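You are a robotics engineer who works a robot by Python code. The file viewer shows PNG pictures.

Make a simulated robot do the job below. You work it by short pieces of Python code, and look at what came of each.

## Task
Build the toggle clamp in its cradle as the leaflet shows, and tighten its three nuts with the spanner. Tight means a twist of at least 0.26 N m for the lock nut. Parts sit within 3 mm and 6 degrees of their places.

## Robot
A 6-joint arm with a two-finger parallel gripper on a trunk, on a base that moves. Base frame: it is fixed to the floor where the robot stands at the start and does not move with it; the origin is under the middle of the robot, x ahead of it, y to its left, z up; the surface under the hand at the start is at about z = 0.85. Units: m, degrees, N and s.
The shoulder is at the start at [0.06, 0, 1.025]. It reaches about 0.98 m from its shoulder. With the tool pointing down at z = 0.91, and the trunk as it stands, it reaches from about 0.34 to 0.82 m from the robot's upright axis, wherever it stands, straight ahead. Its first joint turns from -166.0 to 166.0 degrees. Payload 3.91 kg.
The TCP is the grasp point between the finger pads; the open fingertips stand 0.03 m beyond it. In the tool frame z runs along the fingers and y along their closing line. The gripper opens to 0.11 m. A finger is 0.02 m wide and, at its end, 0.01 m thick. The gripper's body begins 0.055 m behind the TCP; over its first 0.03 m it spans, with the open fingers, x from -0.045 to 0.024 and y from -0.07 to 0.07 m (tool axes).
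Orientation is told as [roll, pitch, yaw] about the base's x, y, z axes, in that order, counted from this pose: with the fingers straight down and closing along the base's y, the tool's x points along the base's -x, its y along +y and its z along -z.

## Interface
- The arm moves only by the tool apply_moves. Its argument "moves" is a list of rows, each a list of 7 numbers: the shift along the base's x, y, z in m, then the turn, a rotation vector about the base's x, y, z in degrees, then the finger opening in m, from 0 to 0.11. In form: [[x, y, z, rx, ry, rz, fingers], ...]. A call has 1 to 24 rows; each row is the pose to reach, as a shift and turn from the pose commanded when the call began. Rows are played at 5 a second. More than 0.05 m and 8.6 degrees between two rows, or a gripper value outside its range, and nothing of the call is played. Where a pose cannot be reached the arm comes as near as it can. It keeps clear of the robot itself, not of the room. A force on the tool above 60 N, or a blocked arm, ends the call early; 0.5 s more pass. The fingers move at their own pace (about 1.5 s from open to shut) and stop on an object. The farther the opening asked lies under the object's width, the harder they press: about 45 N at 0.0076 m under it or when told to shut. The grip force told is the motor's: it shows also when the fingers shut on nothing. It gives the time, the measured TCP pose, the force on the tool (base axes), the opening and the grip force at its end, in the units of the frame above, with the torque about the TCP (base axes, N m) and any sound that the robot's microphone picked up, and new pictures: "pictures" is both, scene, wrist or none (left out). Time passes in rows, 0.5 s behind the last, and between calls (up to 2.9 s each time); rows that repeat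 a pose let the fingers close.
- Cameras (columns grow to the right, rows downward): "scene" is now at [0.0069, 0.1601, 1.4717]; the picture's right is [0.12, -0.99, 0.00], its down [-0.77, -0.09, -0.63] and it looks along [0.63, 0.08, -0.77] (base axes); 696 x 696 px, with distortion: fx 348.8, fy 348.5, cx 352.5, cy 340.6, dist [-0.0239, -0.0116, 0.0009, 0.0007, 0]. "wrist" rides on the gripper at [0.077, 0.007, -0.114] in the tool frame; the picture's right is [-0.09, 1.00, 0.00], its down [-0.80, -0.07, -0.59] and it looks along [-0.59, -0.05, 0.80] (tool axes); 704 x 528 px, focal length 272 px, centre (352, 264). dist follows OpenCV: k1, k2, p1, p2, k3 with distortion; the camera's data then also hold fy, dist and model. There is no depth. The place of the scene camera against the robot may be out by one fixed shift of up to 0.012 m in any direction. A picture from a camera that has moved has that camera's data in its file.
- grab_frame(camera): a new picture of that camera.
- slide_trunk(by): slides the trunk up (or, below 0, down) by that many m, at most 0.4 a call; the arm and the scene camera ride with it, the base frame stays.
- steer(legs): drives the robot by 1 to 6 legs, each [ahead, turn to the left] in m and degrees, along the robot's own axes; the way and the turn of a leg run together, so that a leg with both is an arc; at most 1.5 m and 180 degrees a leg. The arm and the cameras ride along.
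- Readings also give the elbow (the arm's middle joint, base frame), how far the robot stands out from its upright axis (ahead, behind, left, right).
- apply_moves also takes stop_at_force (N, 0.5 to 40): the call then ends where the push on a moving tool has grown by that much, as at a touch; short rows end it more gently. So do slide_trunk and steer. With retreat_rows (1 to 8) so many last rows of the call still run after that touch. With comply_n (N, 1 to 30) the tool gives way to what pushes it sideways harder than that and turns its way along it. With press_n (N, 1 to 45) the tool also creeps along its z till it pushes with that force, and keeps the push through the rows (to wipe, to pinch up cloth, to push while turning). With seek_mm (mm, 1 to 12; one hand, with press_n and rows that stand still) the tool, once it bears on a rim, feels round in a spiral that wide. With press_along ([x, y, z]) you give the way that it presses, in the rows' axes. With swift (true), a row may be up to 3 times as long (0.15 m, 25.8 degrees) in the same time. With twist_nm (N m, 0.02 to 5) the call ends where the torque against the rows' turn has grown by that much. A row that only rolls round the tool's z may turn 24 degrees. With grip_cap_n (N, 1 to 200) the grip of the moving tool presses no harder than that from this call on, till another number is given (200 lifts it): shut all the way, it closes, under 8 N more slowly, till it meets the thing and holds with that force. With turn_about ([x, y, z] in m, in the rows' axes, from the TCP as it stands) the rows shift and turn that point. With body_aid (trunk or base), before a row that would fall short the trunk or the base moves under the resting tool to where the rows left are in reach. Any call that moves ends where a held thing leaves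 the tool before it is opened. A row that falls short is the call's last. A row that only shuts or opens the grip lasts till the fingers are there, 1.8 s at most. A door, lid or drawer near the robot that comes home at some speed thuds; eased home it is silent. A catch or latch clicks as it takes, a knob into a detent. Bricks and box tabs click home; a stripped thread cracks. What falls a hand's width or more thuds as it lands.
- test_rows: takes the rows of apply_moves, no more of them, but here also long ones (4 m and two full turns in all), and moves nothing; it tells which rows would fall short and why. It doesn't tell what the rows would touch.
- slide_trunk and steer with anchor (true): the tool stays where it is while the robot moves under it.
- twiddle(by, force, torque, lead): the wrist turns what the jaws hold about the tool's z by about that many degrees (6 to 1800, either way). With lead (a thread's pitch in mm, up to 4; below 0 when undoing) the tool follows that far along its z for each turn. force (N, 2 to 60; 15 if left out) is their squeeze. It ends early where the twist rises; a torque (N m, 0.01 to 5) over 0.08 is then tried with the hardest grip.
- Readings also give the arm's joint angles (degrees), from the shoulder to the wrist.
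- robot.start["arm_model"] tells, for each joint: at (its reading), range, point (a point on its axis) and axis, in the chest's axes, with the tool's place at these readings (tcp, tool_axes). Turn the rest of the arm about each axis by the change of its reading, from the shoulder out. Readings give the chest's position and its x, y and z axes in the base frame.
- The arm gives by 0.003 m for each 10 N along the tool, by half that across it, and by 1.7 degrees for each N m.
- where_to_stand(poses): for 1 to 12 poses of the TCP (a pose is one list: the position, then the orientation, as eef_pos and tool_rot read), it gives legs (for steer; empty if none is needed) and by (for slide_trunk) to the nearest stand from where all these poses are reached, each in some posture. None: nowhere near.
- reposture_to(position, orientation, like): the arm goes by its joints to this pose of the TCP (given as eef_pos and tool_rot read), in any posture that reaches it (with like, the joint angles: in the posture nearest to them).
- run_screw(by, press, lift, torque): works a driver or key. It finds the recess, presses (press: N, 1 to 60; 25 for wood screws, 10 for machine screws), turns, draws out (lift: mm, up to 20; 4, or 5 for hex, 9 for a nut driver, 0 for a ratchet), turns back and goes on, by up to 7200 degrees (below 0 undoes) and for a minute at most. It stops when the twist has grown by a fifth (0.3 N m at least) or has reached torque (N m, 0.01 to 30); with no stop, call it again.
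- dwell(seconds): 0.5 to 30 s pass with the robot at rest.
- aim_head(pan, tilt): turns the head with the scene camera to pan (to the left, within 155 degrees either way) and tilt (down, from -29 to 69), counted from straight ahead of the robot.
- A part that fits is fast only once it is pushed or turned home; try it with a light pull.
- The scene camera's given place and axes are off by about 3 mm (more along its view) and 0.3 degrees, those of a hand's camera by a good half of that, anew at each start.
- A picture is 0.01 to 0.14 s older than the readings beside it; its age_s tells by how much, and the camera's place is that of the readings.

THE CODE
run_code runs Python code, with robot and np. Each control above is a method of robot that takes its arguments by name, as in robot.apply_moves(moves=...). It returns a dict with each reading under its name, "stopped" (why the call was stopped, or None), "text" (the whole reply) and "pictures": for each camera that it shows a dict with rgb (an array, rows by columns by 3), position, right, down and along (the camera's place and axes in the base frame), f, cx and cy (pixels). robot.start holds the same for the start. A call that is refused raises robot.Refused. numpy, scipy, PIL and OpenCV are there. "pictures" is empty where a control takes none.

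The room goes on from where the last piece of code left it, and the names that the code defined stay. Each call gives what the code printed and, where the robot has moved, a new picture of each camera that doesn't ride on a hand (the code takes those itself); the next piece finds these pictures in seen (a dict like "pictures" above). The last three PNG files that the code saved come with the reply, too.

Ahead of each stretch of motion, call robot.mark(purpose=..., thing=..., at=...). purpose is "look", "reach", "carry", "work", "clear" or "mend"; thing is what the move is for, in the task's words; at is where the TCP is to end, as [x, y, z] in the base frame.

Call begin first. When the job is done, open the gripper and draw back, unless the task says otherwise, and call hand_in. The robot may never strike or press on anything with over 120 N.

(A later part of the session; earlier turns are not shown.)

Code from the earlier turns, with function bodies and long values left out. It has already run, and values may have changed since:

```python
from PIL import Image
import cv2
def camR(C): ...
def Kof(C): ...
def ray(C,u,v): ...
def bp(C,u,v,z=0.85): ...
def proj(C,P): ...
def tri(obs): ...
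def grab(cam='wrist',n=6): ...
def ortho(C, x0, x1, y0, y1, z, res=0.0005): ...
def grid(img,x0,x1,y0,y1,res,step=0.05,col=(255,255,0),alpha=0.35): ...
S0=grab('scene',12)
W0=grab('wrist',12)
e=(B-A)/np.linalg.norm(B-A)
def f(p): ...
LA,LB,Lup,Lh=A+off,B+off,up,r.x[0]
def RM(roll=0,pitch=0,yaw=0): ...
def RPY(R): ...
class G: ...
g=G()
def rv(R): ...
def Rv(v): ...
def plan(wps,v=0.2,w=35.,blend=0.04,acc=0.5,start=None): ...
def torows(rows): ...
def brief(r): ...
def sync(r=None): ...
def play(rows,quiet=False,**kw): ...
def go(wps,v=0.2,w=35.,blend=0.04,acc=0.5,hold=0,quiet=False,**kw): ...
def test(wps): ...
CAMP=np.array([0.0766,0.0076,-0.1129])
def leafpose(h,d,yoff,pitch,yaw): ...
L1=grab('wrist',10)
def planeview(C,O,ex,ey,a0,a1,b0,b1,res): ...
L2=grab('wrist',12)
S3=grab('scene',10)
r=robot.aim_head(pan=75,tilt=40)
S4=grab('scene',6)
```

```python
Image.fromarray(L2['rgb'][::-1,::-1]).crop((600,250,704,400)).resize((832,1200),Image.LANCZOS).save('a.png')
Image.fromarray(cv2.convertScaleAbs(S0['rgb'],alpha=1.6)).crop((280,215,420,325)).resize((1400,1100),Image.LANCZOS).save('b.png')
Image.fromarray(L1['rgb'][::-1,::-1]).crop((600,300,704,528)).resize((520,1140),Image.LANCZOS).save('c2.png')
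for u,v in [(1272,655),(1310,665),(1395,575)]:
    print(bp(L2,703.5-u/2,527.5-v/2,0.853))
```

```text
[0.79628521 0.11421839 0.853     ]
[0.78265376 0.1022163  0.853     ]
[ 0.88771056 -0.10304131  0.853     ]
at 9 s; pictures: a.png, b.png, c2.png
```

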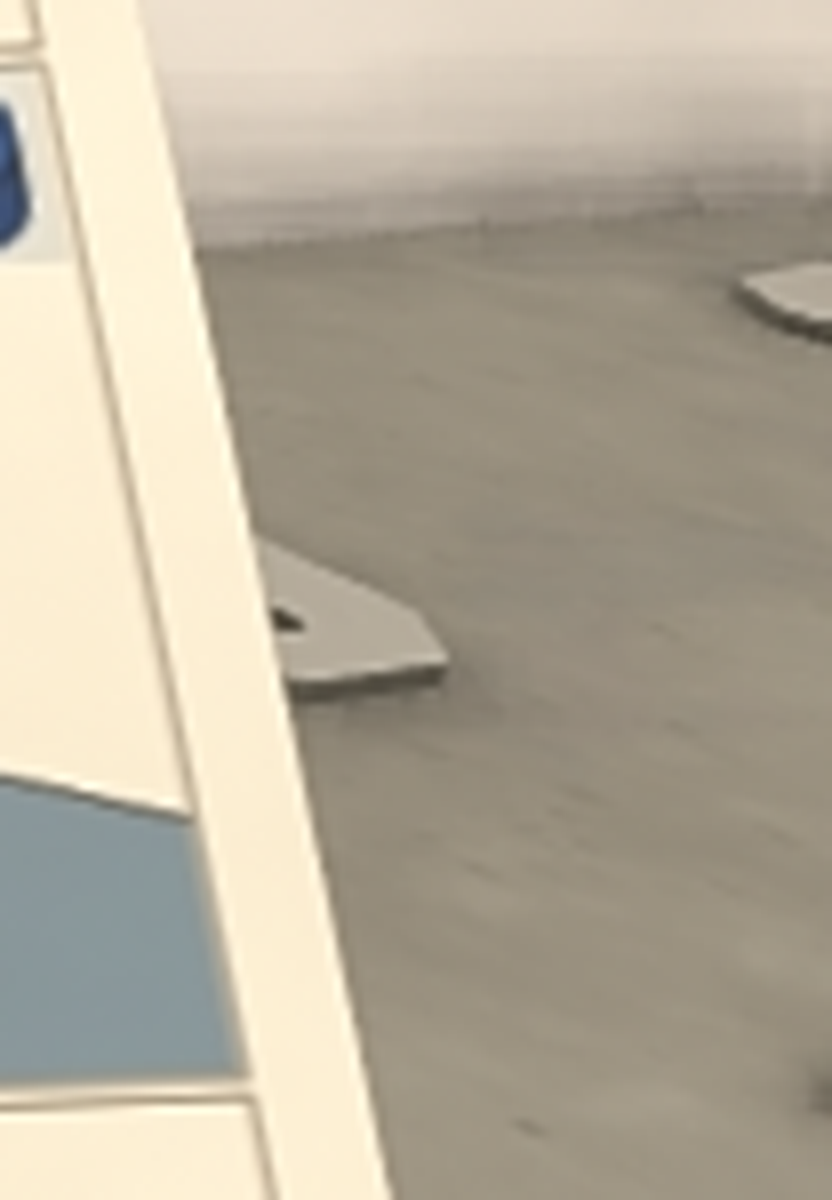

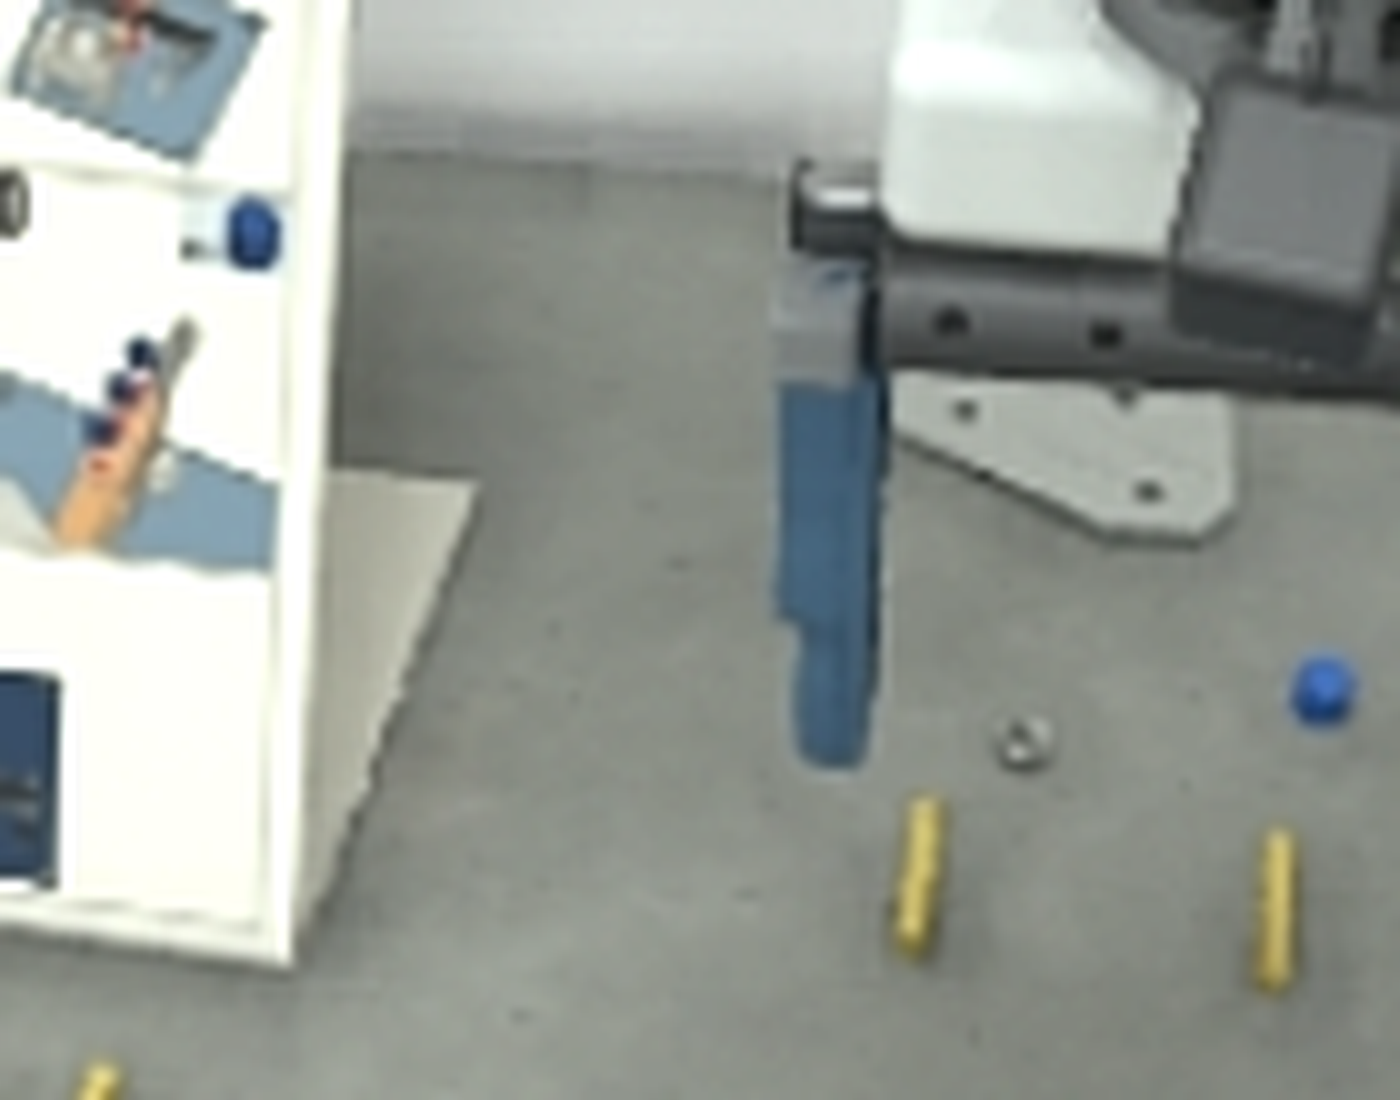

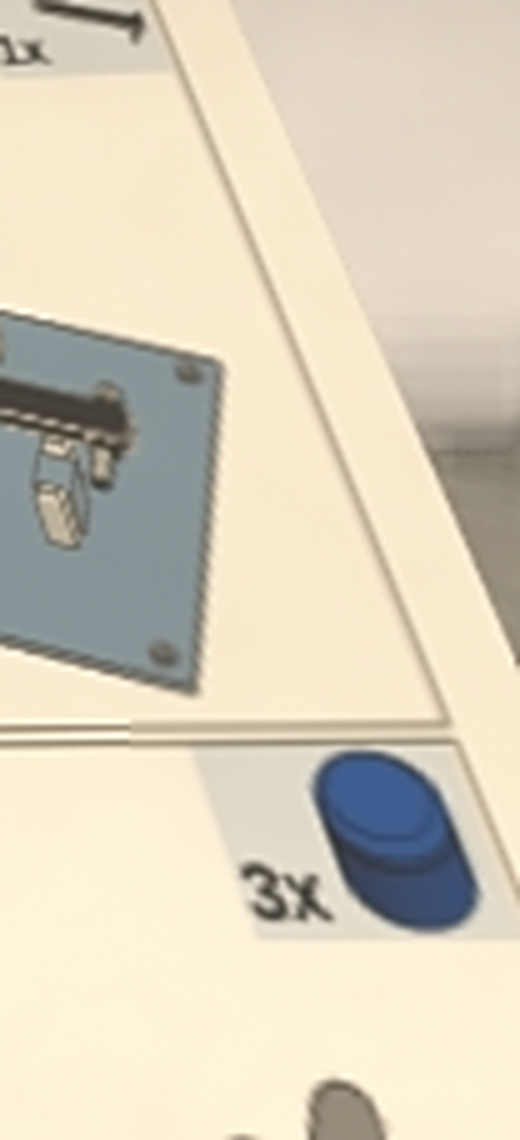

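```python
R3=RM(0,-35,72); p3=np.array([0.745,0.07,1.06])-R3@CAMP; print(p3)
wps=[([0.575,0.36,1.05],RM(0,-33,10),None),([0.59,0.19,1.05],RM(0,-33,35),None),(p3,R3,None)]
test(wps)
robot.mark(purpose='look',thing='tang and spacer',at=list(map(float,p3)))
r=robot.aim_head(pan=3,tilt=50)
go(wps,v=0.2,w=38)
W3=grab('wrist',8)
Image.fromarray(W3['rgb'][::-1,::-1]).resize((1408,1056),Image.LANCZOS).save('w.png')
```

```text
[0.79162888 0.18891482 1.01145369]
every row is in reach
t 14.5 pos [0.7913, 0.1905, 1.0094] rot [0.1, -35.3, 72.0] F [0.3, 0.5, -0.4] T [-0.03, 0.02, -0.04] gap 0.1101 gf 0.1 stop None
    joints allow a turn about the tool's z of: [250.0, -90.0]
at 14 s; pictures: scene, w.png
```

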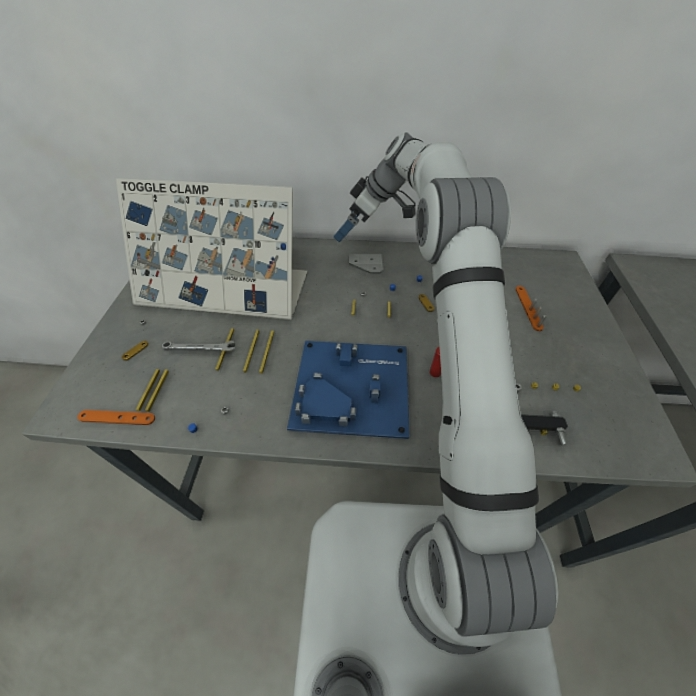

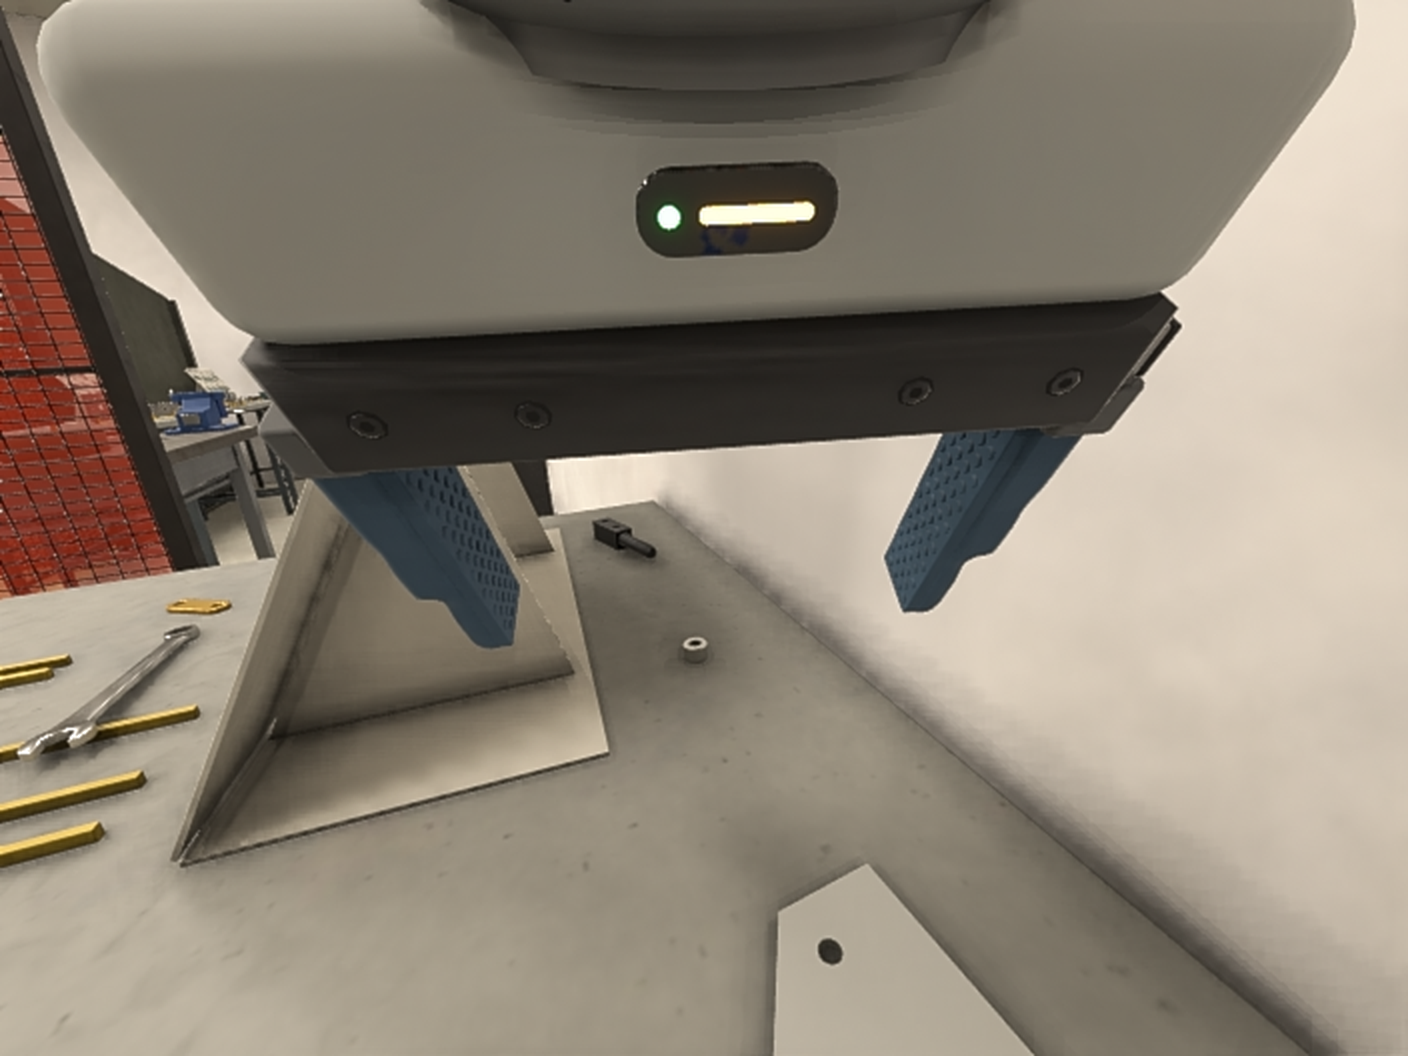

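```python
def fl(u,v): return 703.5-u/2+0.25-0.5,527.5-v/2+0.25-0.5
for nm,u,v,z in [('spacer',694,643,0.862),('tang tip',654,552,0.859),('tang blk near',623,531,0.868),('tang blk far',603,519,0.868),('foot corner',608,752,0.853),('foot far',561,528,0.853),('table corner',655,501,0.85),('back edge',1000,800,0.85),('back edge',1320,1056,0.85),('front',178,860,0.85),('gusset',574,672,0.853),('gusset2',554,550,0.853)]:
    print(nm,np.round(bp(W3,*fl(u,v),z),4))
Image.fromarray(W3['rgb'][::-1,::-1]).crop((260,230,400,350)).resize((1400,1200),Image.LANCZOS).save('a.png')
o=ortho(W3,0.5,0.98,0.05,0.85,0.855,0.0005)
Image.fromarray(grid(o,0.5,0.98,0.05,0.85,0.0005)).save('o.png')
S5=grab('scene',8)
# wall/floor line and fence from the left view
for nm,u,v in [('wall floor',900,712),('wall floor',800,560),('fence foot',580,745),('fence l',10,830),('leg',805,1050),('bucket',745,590)]:
    print(nm,np.round(bp(S4,u/2,v/2,0),3))
print('table corner',bp(S4,810/2,742/2,0.85))
for u,v in [(200,518),(560,563),(535,520)]: print(bp(S5,u,v,0))
```

```text
spacer [0.8558 0.3847 0.862 ]
tang tip [0.8859 0.5759 0.859 ]
tang blk near [0.8686 0.6324 0.868 ]
tang blk far [0.8586 0.689  0.868 ]
foot corner [0.7787 0.3154 0.853 ]
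foot far [0.8132 0.729  0.853 ]
table corner [0.9543 0.7935 0.85  ]
back edge [0.9388 0.2078 0.85  ]
back edge [0.9424 0.1017 0.85  ]
front [0.5862 0.3355 0.85  ]
gusset [0.7748 0.4013 0.853 ]
gusset2 [0.7947 0.653  0.853 ]
wall floor [0.965 1.649 0.   ]
wall floor [1.    2.617 0.   ]
fence foot [-0.03   1.765  0.   ]
fence l [-1.599  1.84   0.   ]
leg [0.301 0.768 0.   ]
bucket [0.707 2.455 0.   ]
table corner [0.24506977 0.82325566 0.85      ]
[0.30981024 0.76742269 0.        ]
[ 0.22792381 -0.59106904  0.        ]
[ 0.37312506 -0.53627038  0.        ]
at 14 s; pictures: a.png, o.png
```

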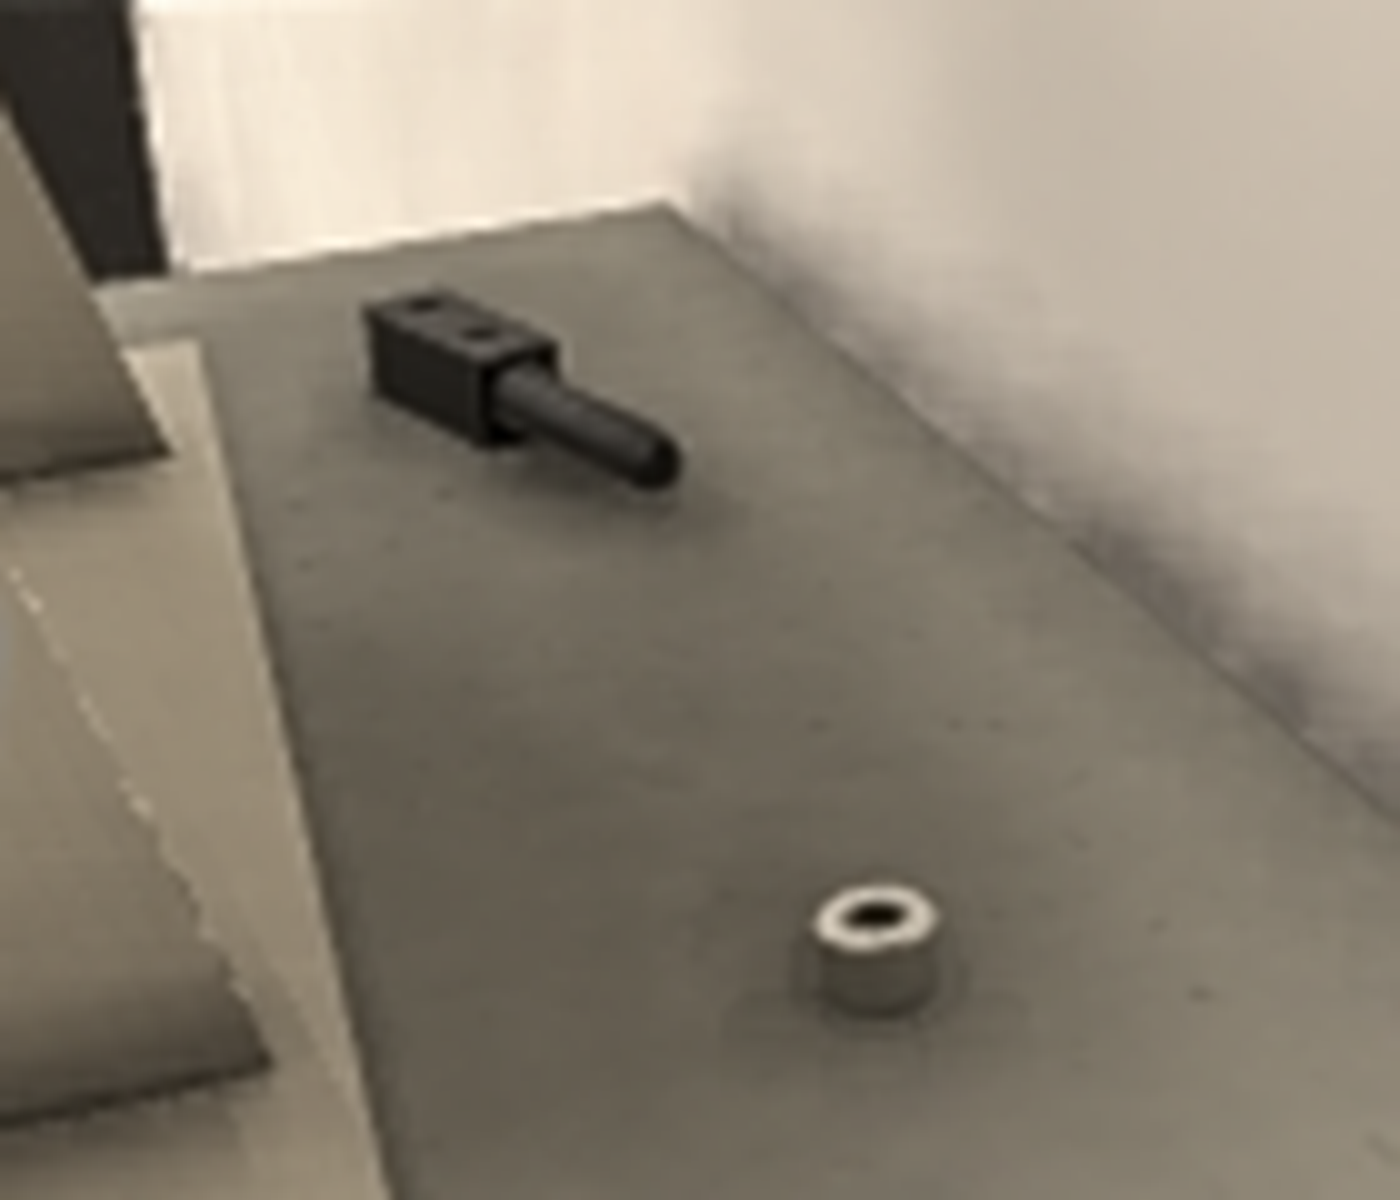

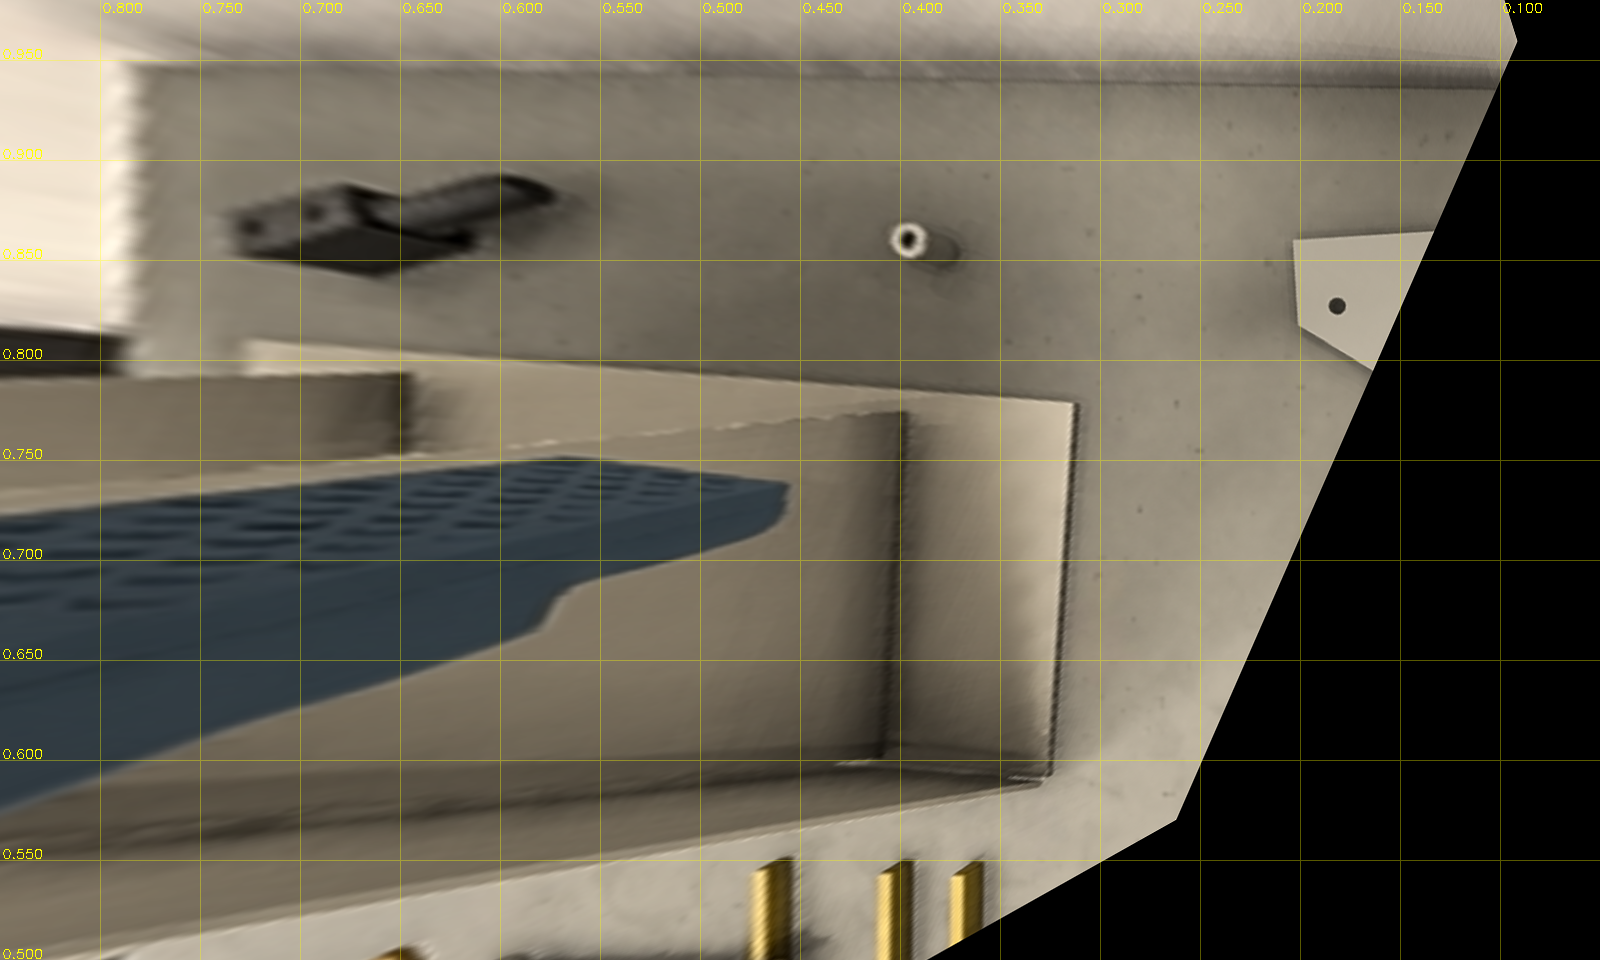

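```python
def t1(p,R,via=None):
    pts=([(np.array(via[0]),via[1],g.f)] if via else [])+[(np.array(p,float),R,g.f)]
    return robot.test_rows(moves=torows(pts))['text']
via=([0.5,0.1,1.0],RM(0,0,0))
for x in [0.33,0.31,0.29,0.27,0.25]:
    for yaw in [0,90]:
        print(x,yaw,t1([x,0.0,0.92],RM(0,0,yaw),via)[:330])
for x in [0.80,0.81,0.82,0.83]:
    print(x,t1([x,0.0,0.885],RM(0,0,0),via)[:200])
for C in (S0,S3,S4,S5): print(C['position'])
for u,v in [(655,623),(520,652),(470,680),(612,665),(696,655)]: print(np.round(ray(S3,u,v),3),[np.round(bp(S3,u,v,z)[:2],3) for z in (0.5,0.85,1.2)])
print(g.last['text'])
```

```text
0.33 0 would fall short: row 2 (row 2: joint 3 at its end (1 is at the shoulder); short by 0.006 m and 0.0 degrees; the last pose is in reach with the trunk moved by -0.05 m; with body_aid the robot looks for a place from which the rows are in reach)
0.33 90 would fall short: row 2 (row 2: joint 3 at its end (1 is at the shoulder); short by 0.006 m and 2.0 degrees; the last pose is in reach with the trunk moved by -0.05 m; with body_aid the robot looks for a place from which the rows are in reach)
0.31 0 would fall short: row 2 (row 2: joint 3 at its end (1 is at the shoulder); short by 0.025 m and 0.0 degrees; the last pose is in reach with the trunk moved by -0.1 m; with body_aid the robot looks for a place from which the rows are in reach)
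0.31 90 would fall short: row 2 (row 2: joint 3 at its end (1 is at the shoulder); short by 0.028 m and 10.0 degrees; the last pose is in reach with the trunk moved by -0.1 m; with body_aid the robot looks for a place from which the rows are in reach)
0.29 0 would fall short: row 2 (row 2: joint 3 at its end (1 is at the shoulder); short by 0.045 m and 0.0 degrees; the last pose is in reach with the trunk moved by -0.1 m; with body_aid the robot looks for a place from which the rows are in reach)
0.29 90 would fall short: row 2 (row 2: joint 3 at its end (1 is at the shoulder); short by 0.049 m and 18.0 degrees; the last pose is in reach with the trunk moved by -0.1 m; with body_aid the robot looks for a place from which the rows are in reach)
0.27 0 would fall short: row 2 (row 2: joint 3 at its end (1 is at the shoulder); short by 0.064 m and 0.0 degrees; no clear posture reaches the last pose from here; it does with the base -0.1 m ahead and 0.0 to the left; it does with the tool turned by [-21.0, 21.0, 0.0] degrees about the base axes; with body_aid the robot looks for a
0.27 90 would fall short: row 2 (row 2: joint 3 at its end (1 is at the shoulder); short by 0.068 m and 23.0 degrees; no clear posture reaches the last pose from here; it does with the base -0.1 m ahead and 0.0 to the left; it does with the tool turned by [-21.0, 21.0, 0.0] degrees about the base axes; with body_aid the robot looks for 
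0.25 0 would fall short: row 2 (row 2: joint 3 at its end (1 is at the shoulder); short by 0.083 m and 0.0 degrees; no clear posture reaches the last pose from here; it does with the base -0.1 m ahead and 0.0 to the left; it does with the tool turned by [0.0, 30.0, 0.0] degrees about the base axes; with body_aid the robot looks for a p
0.25 90 would fall short: row 2 (row 2: joint 3 at its end (1 is at the shoulder); short by 0.087 m and 28.0 degrees; no clear posture reaches the last pose from here; it does with the base -0.1 m ahead and 0.0 to the left; it does with the tool turned by [0.0, 30.0, 0.0] degrees about the base axes; with body_aid the robot looks for a 
0.8 every row is in reach
0.81 every row is in reach
0.82 every row is in reach
0.83 every row is in reach
[0.0069 0.1601 1.4717]
[-0.0054  0.0906  1.4852]
[-0.0518  0.2411  1.4885]
[0.0084 0.1547 1.4729]
[-0.291 -0.505 -0.812] [array([-0.359, -0.522]), array([-0.233, -0.304]), array([-0.108, -0.087])]
[-0.156 -0.317 -0.935] [array([-0.17 , -0.243]), array([-0.112, -0.125]), array([-0.053, -0.006])]
[-0.12  -0.212 -0.97 ] [array([-0.127, -0.124]), array([-0.084, -0.048]), array([-0.041,  0.028])]
[-0.279 -0.407 -0.87 ] [array([-0.322, -0.37 ]), array([-0.209, -0.207]), array([-0.097, -0.043])]
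[-0.365 -0.494 -0.789] [array([-0.461, -0.526]), array([-0.299, -0.307]), array([-0.137, -0.088])]
t: 14.5
eef_pos: [0.7913, 0.1905, 1.0094]
tool_rot: [0.1, -35.3, 72.0]
force: [0.3, 0.5, -0.4]
torque: [-0.03, 0.02, -0.04]
finger_gap: 0.1101
finger_force: 0.1
joint angles: [-6.4, 50.8, 0.0, 56.1, 36.4, 62.4, -80.0]
elbow: [0.3937, 0.0364, 1.2488]
joints allow a turn about the tool's z of: [250.0, -90.0]
trunk travel left (down, up): [-0.45, 0.16]
robot x, y, heading: [0.0025, -0.0045, -0.1]
stands out: [0.86, 0.26, 0.263, 0.263]
chest position: [-0.0003, 0.0005, 1.0243]
chest axes: [[1.0, 0.0, -0.0002], [0.0, 1.0, 0.0], [0.0002, 0.0, 1.0]]
head pan, tilt: [3.1, 49.9]
at 14 s; pictures: scene
```

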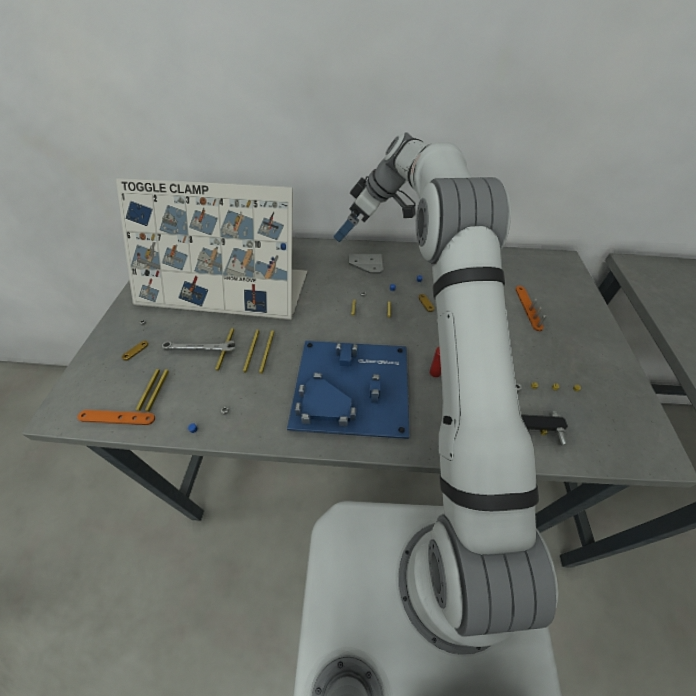

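```python
for C,l in [(L1,g.log[0]),(L2,g.log[1]),(W3,g.log[-1])]:
    r=l[3]; R=RM(*r['tool_rot'])
    print('read',np.round(R.T@(C['position']-r['eef_pos']),4),np.round(rv((camR(C)@R).T@(camR(W0)@RM())),2),'| cmd',np.round(l[1].T@(C['position']-l[0]),4),np.round(rv((camR(C)@l[1]).T@(camR(W0)@RM())),2))
print(RM().T@(W0['position']-np.array([0.4111,0.1236,1.1351])))
CT={'position':np.array([0.077,0.007,-0.114]),'f':272.,'cx':352.,'cy':264.}
M=camR(W0)@RM(); CT['right'],CT['down'],CT['along']=M
def zoom(C,u0,v0,u1,v1,s,pts=None,name='a.png',gain=1.0,save=True,ticks=10):
    u0,v0,u1,v1=map(int,(u0,v0,u1,v1))
    Mx=np.array([[s,0,-s*u0],[0,s,-s*v0]],float)
    im=cv2.warpAffine(C['rgb'],Mx,(int((u1-u0)*s),int((v1-v0)*s)),flags=cv2.INTER_CUBIC)
    if gain!=1: im=cv2.convertScaleAbs(im,alpha=gain)
    if ticks:
        for u in range(-(-u0//ticks)*ticks,u1,ticks):
            cv2.line(im,(int((u-u0)*s),0),(int((u-u0)*s),8),(255,255,0),1); cv2.putText(im,str(u),(int((u-u0)*s)+2,20),0,0.4,(255,255,0),1)
        for v in range(-(-v0//ticks)*ticks,v1,ticks):
            cv2.line(im,(0,int((v-v0)*s)),(8,int((v-v0)*s)),(255,255,0),1); cv2.putText(im,str(v),(10,int((v-v0)*s)+4),0,0.4,(255,255,0),1)
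    if pts is not None:
        for u,v in pts: cv2.drawMarker(im,(int(round((u-u0)*s)),int(round((v-v0)*s))),(255,0,0),cv2.MARKER_CROSS,9,1)
    if save: Image.fromarray(im).save(name)
    return im
fp=[[sx*0.01,sy*y,0.03] for sx in (-1,1) for sy in (-1,1) for y in (0.055,0.065)]
uv=proj(CT,fp); print(np.c_[fp,uv].round(3))
a=zoom(L1,200,205,280,285,10,uv,save=False,gain=1.5); b=zoom(L1,430,190,510,270,10,uv,save=False,gain=1.5)
Image.fromarray(np.hstack([a,b])).save('a.png')
```

```text
read [ 0.0779  0.008  -0.1152] [-0.24 -0.13  0.01] | cmd [ 0.0777  0.0081 -0.1144] [-0.06 -0.23  0.29]
read [ 0.0785  0.0058 -0.1136] [ 0.01 -0.15  0.03] | cmd [ 0.0783  0.0074 -0.1127] [ 0.06 -0.05  0.11]
read [ 0.0765  0.0064 -0.1127] [-0.08  0.03  0.1 ] | cmd [ 0.0771  0.007  -0.1098] [-0.18 -0.27  0.1 ]
[ 0.0759  0.0075 -0.1136]
[[-1.00000e-02 -5.50000e-02  3.00000e-02  2.65852e+02  2.45839e+02]
 [-1.00000e-02 -6.50000e-02  3.00000e-02  2.50281e+02  2.47000e+02]
 [-1.00000e-02  5.50000e-02  3.00000e-02  4.43690e+02  2.32584e+02]
 [-1.00000e-02  6.50000e-02  3.00000e-02  4.60478e+02  2.31332e+02]
 [ 1.00000e-02 -5.50000e-02  3.00000e-02  2.56452e+02  2.17010e+02]
 [ 1.00000e-02 -6.50000e-02  3.00000e-02  2.39756e+02  2.18352e+02]
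 [ 1.00000e-02  5.50000e-02  3.00000e-02  4.47680e+02  2.01639e+02]
 [ 1.00000e-02  6.50000e-02  3.00000e-02  4.65784e+02  2.00184e+02]]
at 14 s; pictures: a.png
```

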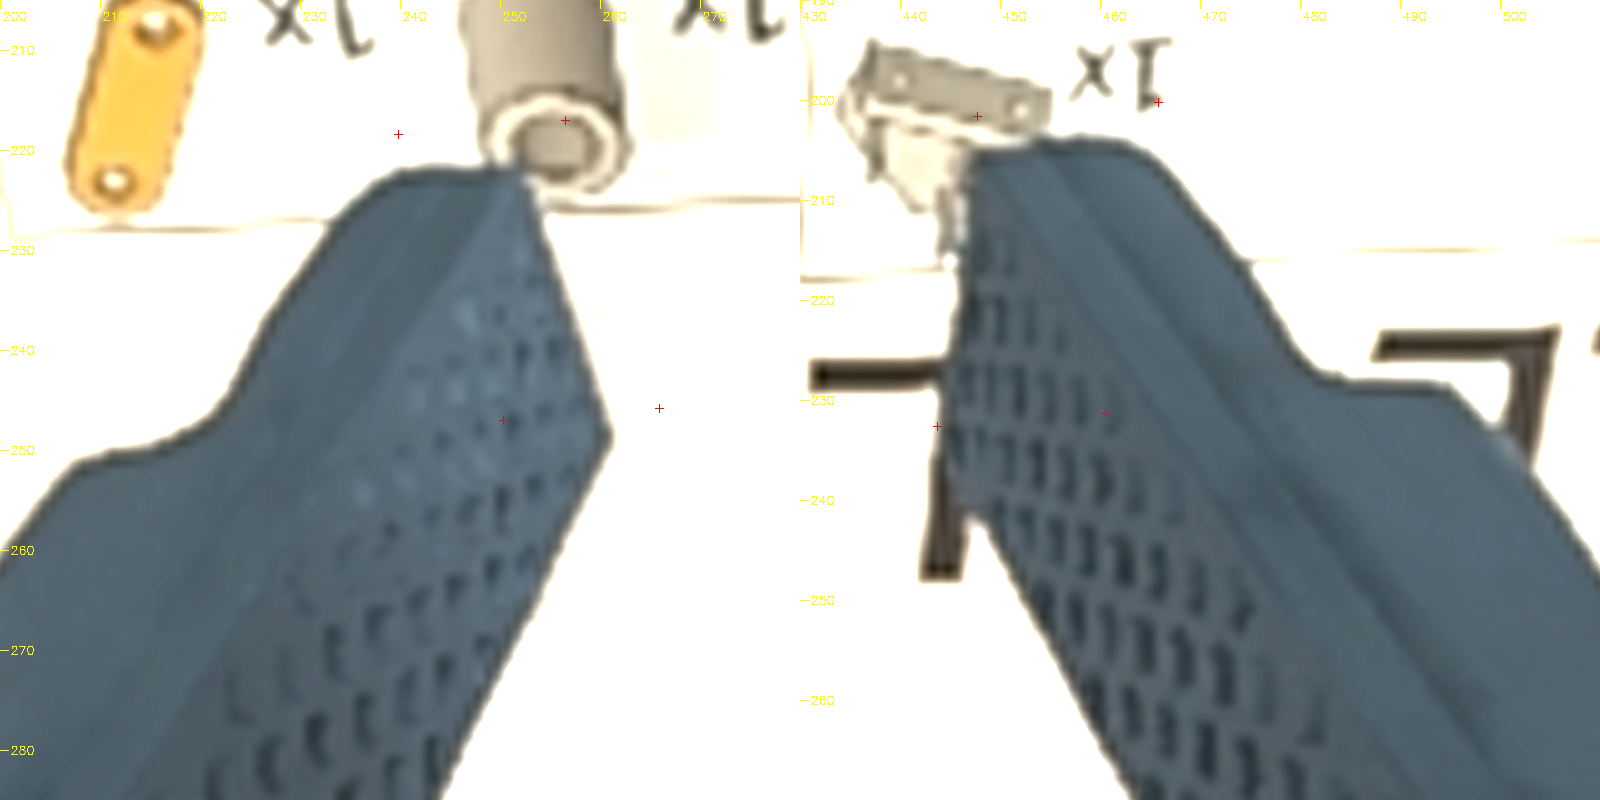

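```python
def mark(p,t,at): robot.mark(purpose=p,thing=t,at=[float(x) for x in at])
pg=np.array([0.815,-0.135,0.965])
mark('reach','base bracket',[0.815,-0.135,0.895])
r=robot.steer(legs=[[0.035,0]]); g.last=r; brief(r); print(r['robot x, y, heading'],r['chest position']); sync(r)
go([([0.80,0.02,1.0],RM(0,-10,88),0.085),(pg,RM(0,0,95),0.06)],v=0.2,w=35)
shots=[]
def snap(n=8):
    C=grab('wrist',n); C['cmd']=(g.p.copy(),g.R.copy()); C['read']=(np.array(g.last['eef_pos']),RM(*g.last['tool_rot'])); C['gap']=g.last['finger_gap']; C['q']=g.last['joint angles']; C['chest']=g.last['chest position']; shots.append(C); return C
def show(C,name='w.png'): Image.fromarray(C['rgb'][:330]).resize((1408,660),Image.LANCZOS).save(name)
C=snap(); show(C)
zoom(C,270,60,480,260,7)
```

```text
t 15.6 pos [0.8277, 0.1901, 1.0098] rot [0.1, -35.3, 71.9] F [1.1, -0.3, 0.2] T [0.02, -0.01, 0.0] gap 0.1101 gf 0.0 stop None
[0.0361, 0.003, 0.4] [0.0363, -0.0001, 1.0247]
t 18.7 pos [0.8141, -0.1356, 0.9643] rot [0.3, 0.4, 95.2] F [-0.3, -0.3, 0.1] T [-0.02, -0.01, -0.02] gap 0.0593 gf 0.1 stop None
    joints allow a turn about the tool's z of: [270.0, -60.0]
at 19 s; pictures: scene, w.png, a.png
```

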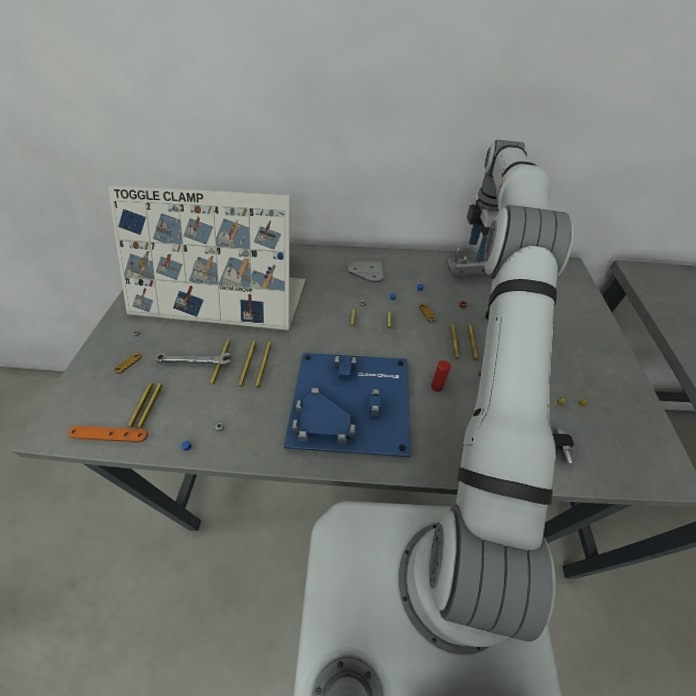

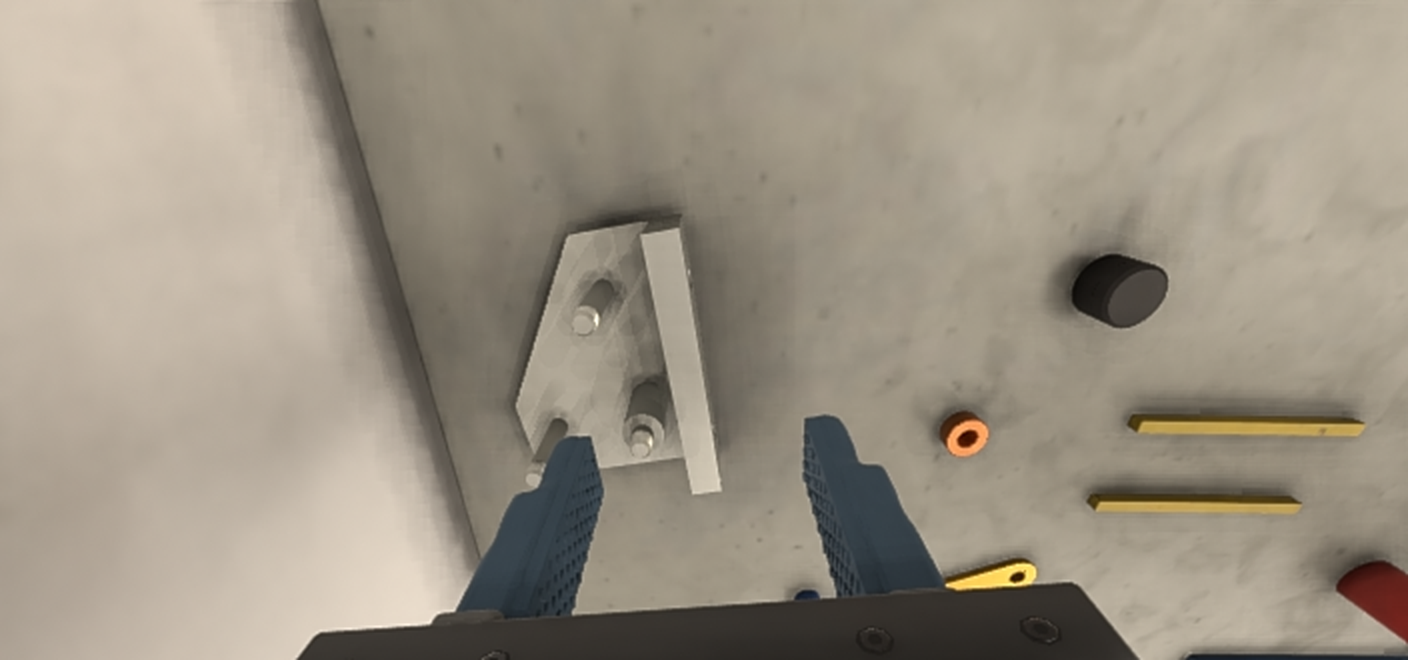

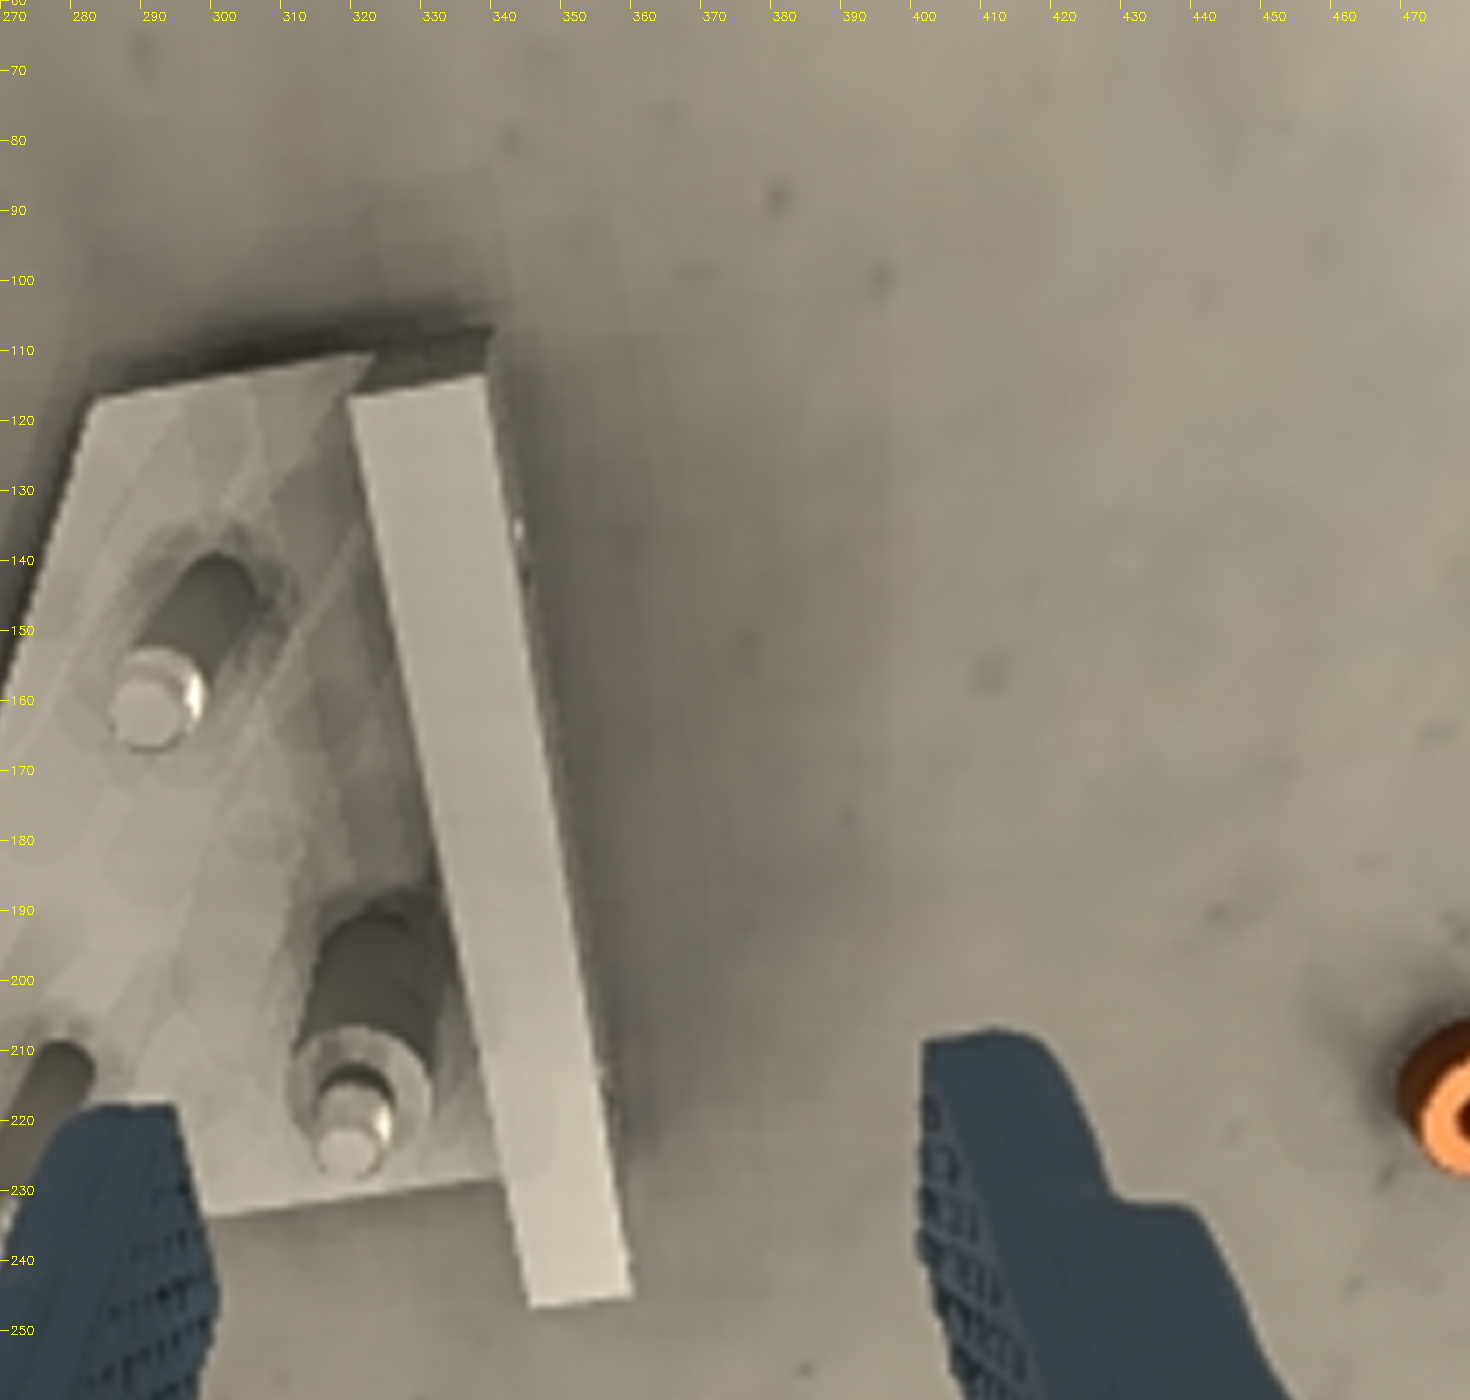

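```python
def Z(X,Y,u0=270,v0=60,s=7): return u0+X/s,v0+Y/s
for zf in (0.878,0.882,0.886,0.89):
    P=[bp(C,*Z(*q),zf)[:2] for q in [(348,397),(486,374),(528,1307),(634,1296)]]
    print(zf,np.round(P,4).tolist(),'len',np.linalg.norm(P[0]-P[2]).round(4),np.linalg.norm(P[1]-P[3]).round(4),'th',np.linalg.norm(P[0]-P[1]).round(4),np.linalg.norm(P[2]-P[3]).round(4),'yaw',np.degrees(np.arctan2(*(P[2]+P[3]-P[0]-P[1])[::-1])).round(2))
print('outer bottom',bp(C,*Z(494,326),0.85))
for zp in (0.854,0.856,0.858):
    print(zp,[bp(C,*Z(*q),zp)[:2].round(4).tolist() for q in [(92,400),(373,353),(500,1177),(215,1215)]])
for nm,q,zs in [('B base',(215,595),(0.855,)),('B top',(148,712),(0.895,0.90,0.905)),('C top',(348,1150),(0.895,0.9,0.905)),('C shoulder',(360,1092),(0.882,0.886,0.89)),('A base',(62,1075),(0.855,))]:
    print(nm,[bp(C,*Z(*q),z).round(4).tolist() for z in zs])
zoom(C,250,100,370,260,9)
o=ortho(W0,0.28,0.53,0.04,0.30,0.875,0.0002)
Image.fromarray(grid(o,0.28,0.53,0.04,0.30,0.0002,step=0.02)).save('o.png')
```

```text
0.878 [[0.8355, -0.1841], [0.8226, -0.186], [0.82, -0.0834], [0.8068, -0.085]] len 0.1018 0.1022 th 0.0131 0.0133 yaw 98.78
0.882 [[0.8351, -0.1846], [0.8224, -0.1865], [0.8199, -0.086], [0.807, -0.0876]] len 0.0998 0.1001 th 0.0128 0.013 yaw 98.78
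0.886 [[0.8347, -0.1852], [0.8222, -0.187], [0.8198, -0.0886], [0.8072, -0.0901]] len 0.0978 0.0981 th 0.0125 0.0127 yaw 98.78
0.89 [[0.8342, -0.1857], [0.8221, -0.1875], [0.8197, -0.0911], [0.8073, -0.0926]] len 0.0957 0.096 th 0.0123 0.0125 yaw 98.78
outer bottom [ 0.82266974 -0.1868129   0.85      ]
0.854 [[0.8647, -0.1805], [0.8351, -0.1848], [0.8241, -0.0886], [0.8627, -0.0828]]
0.856 [[0.8643, -0.1808], [0.8349, -0.1851], [0.824, -0.0897], [0.8622, -0.084]]
0.858 [[0.8638, -0.181], [0.8347, -0.1853], [0.8239, -0.0908], [0.8618, -0.0851]]
B base [[0.8538, -0.1616, 0.855]]
B top [[0.8542, -0.1603, 0.895], [0.8532, -0.1617, 0.9], [0.8521, -0.1631, 0.905]]
C top [[0.8387, -0.1144, 0.895], [0.8381, -0.1171, 0.9], [0.8374, -0.1197, 0.905]]
C shoulder [[0.8385, -0.1148, 0.882], [0.8381, -0.1168, 0.886], [0.8376, -0.1188, 0.89]]
A base [[0.8798, -0.1039, 0.855]]
at 19 s; pictures: a.png, o.png
```

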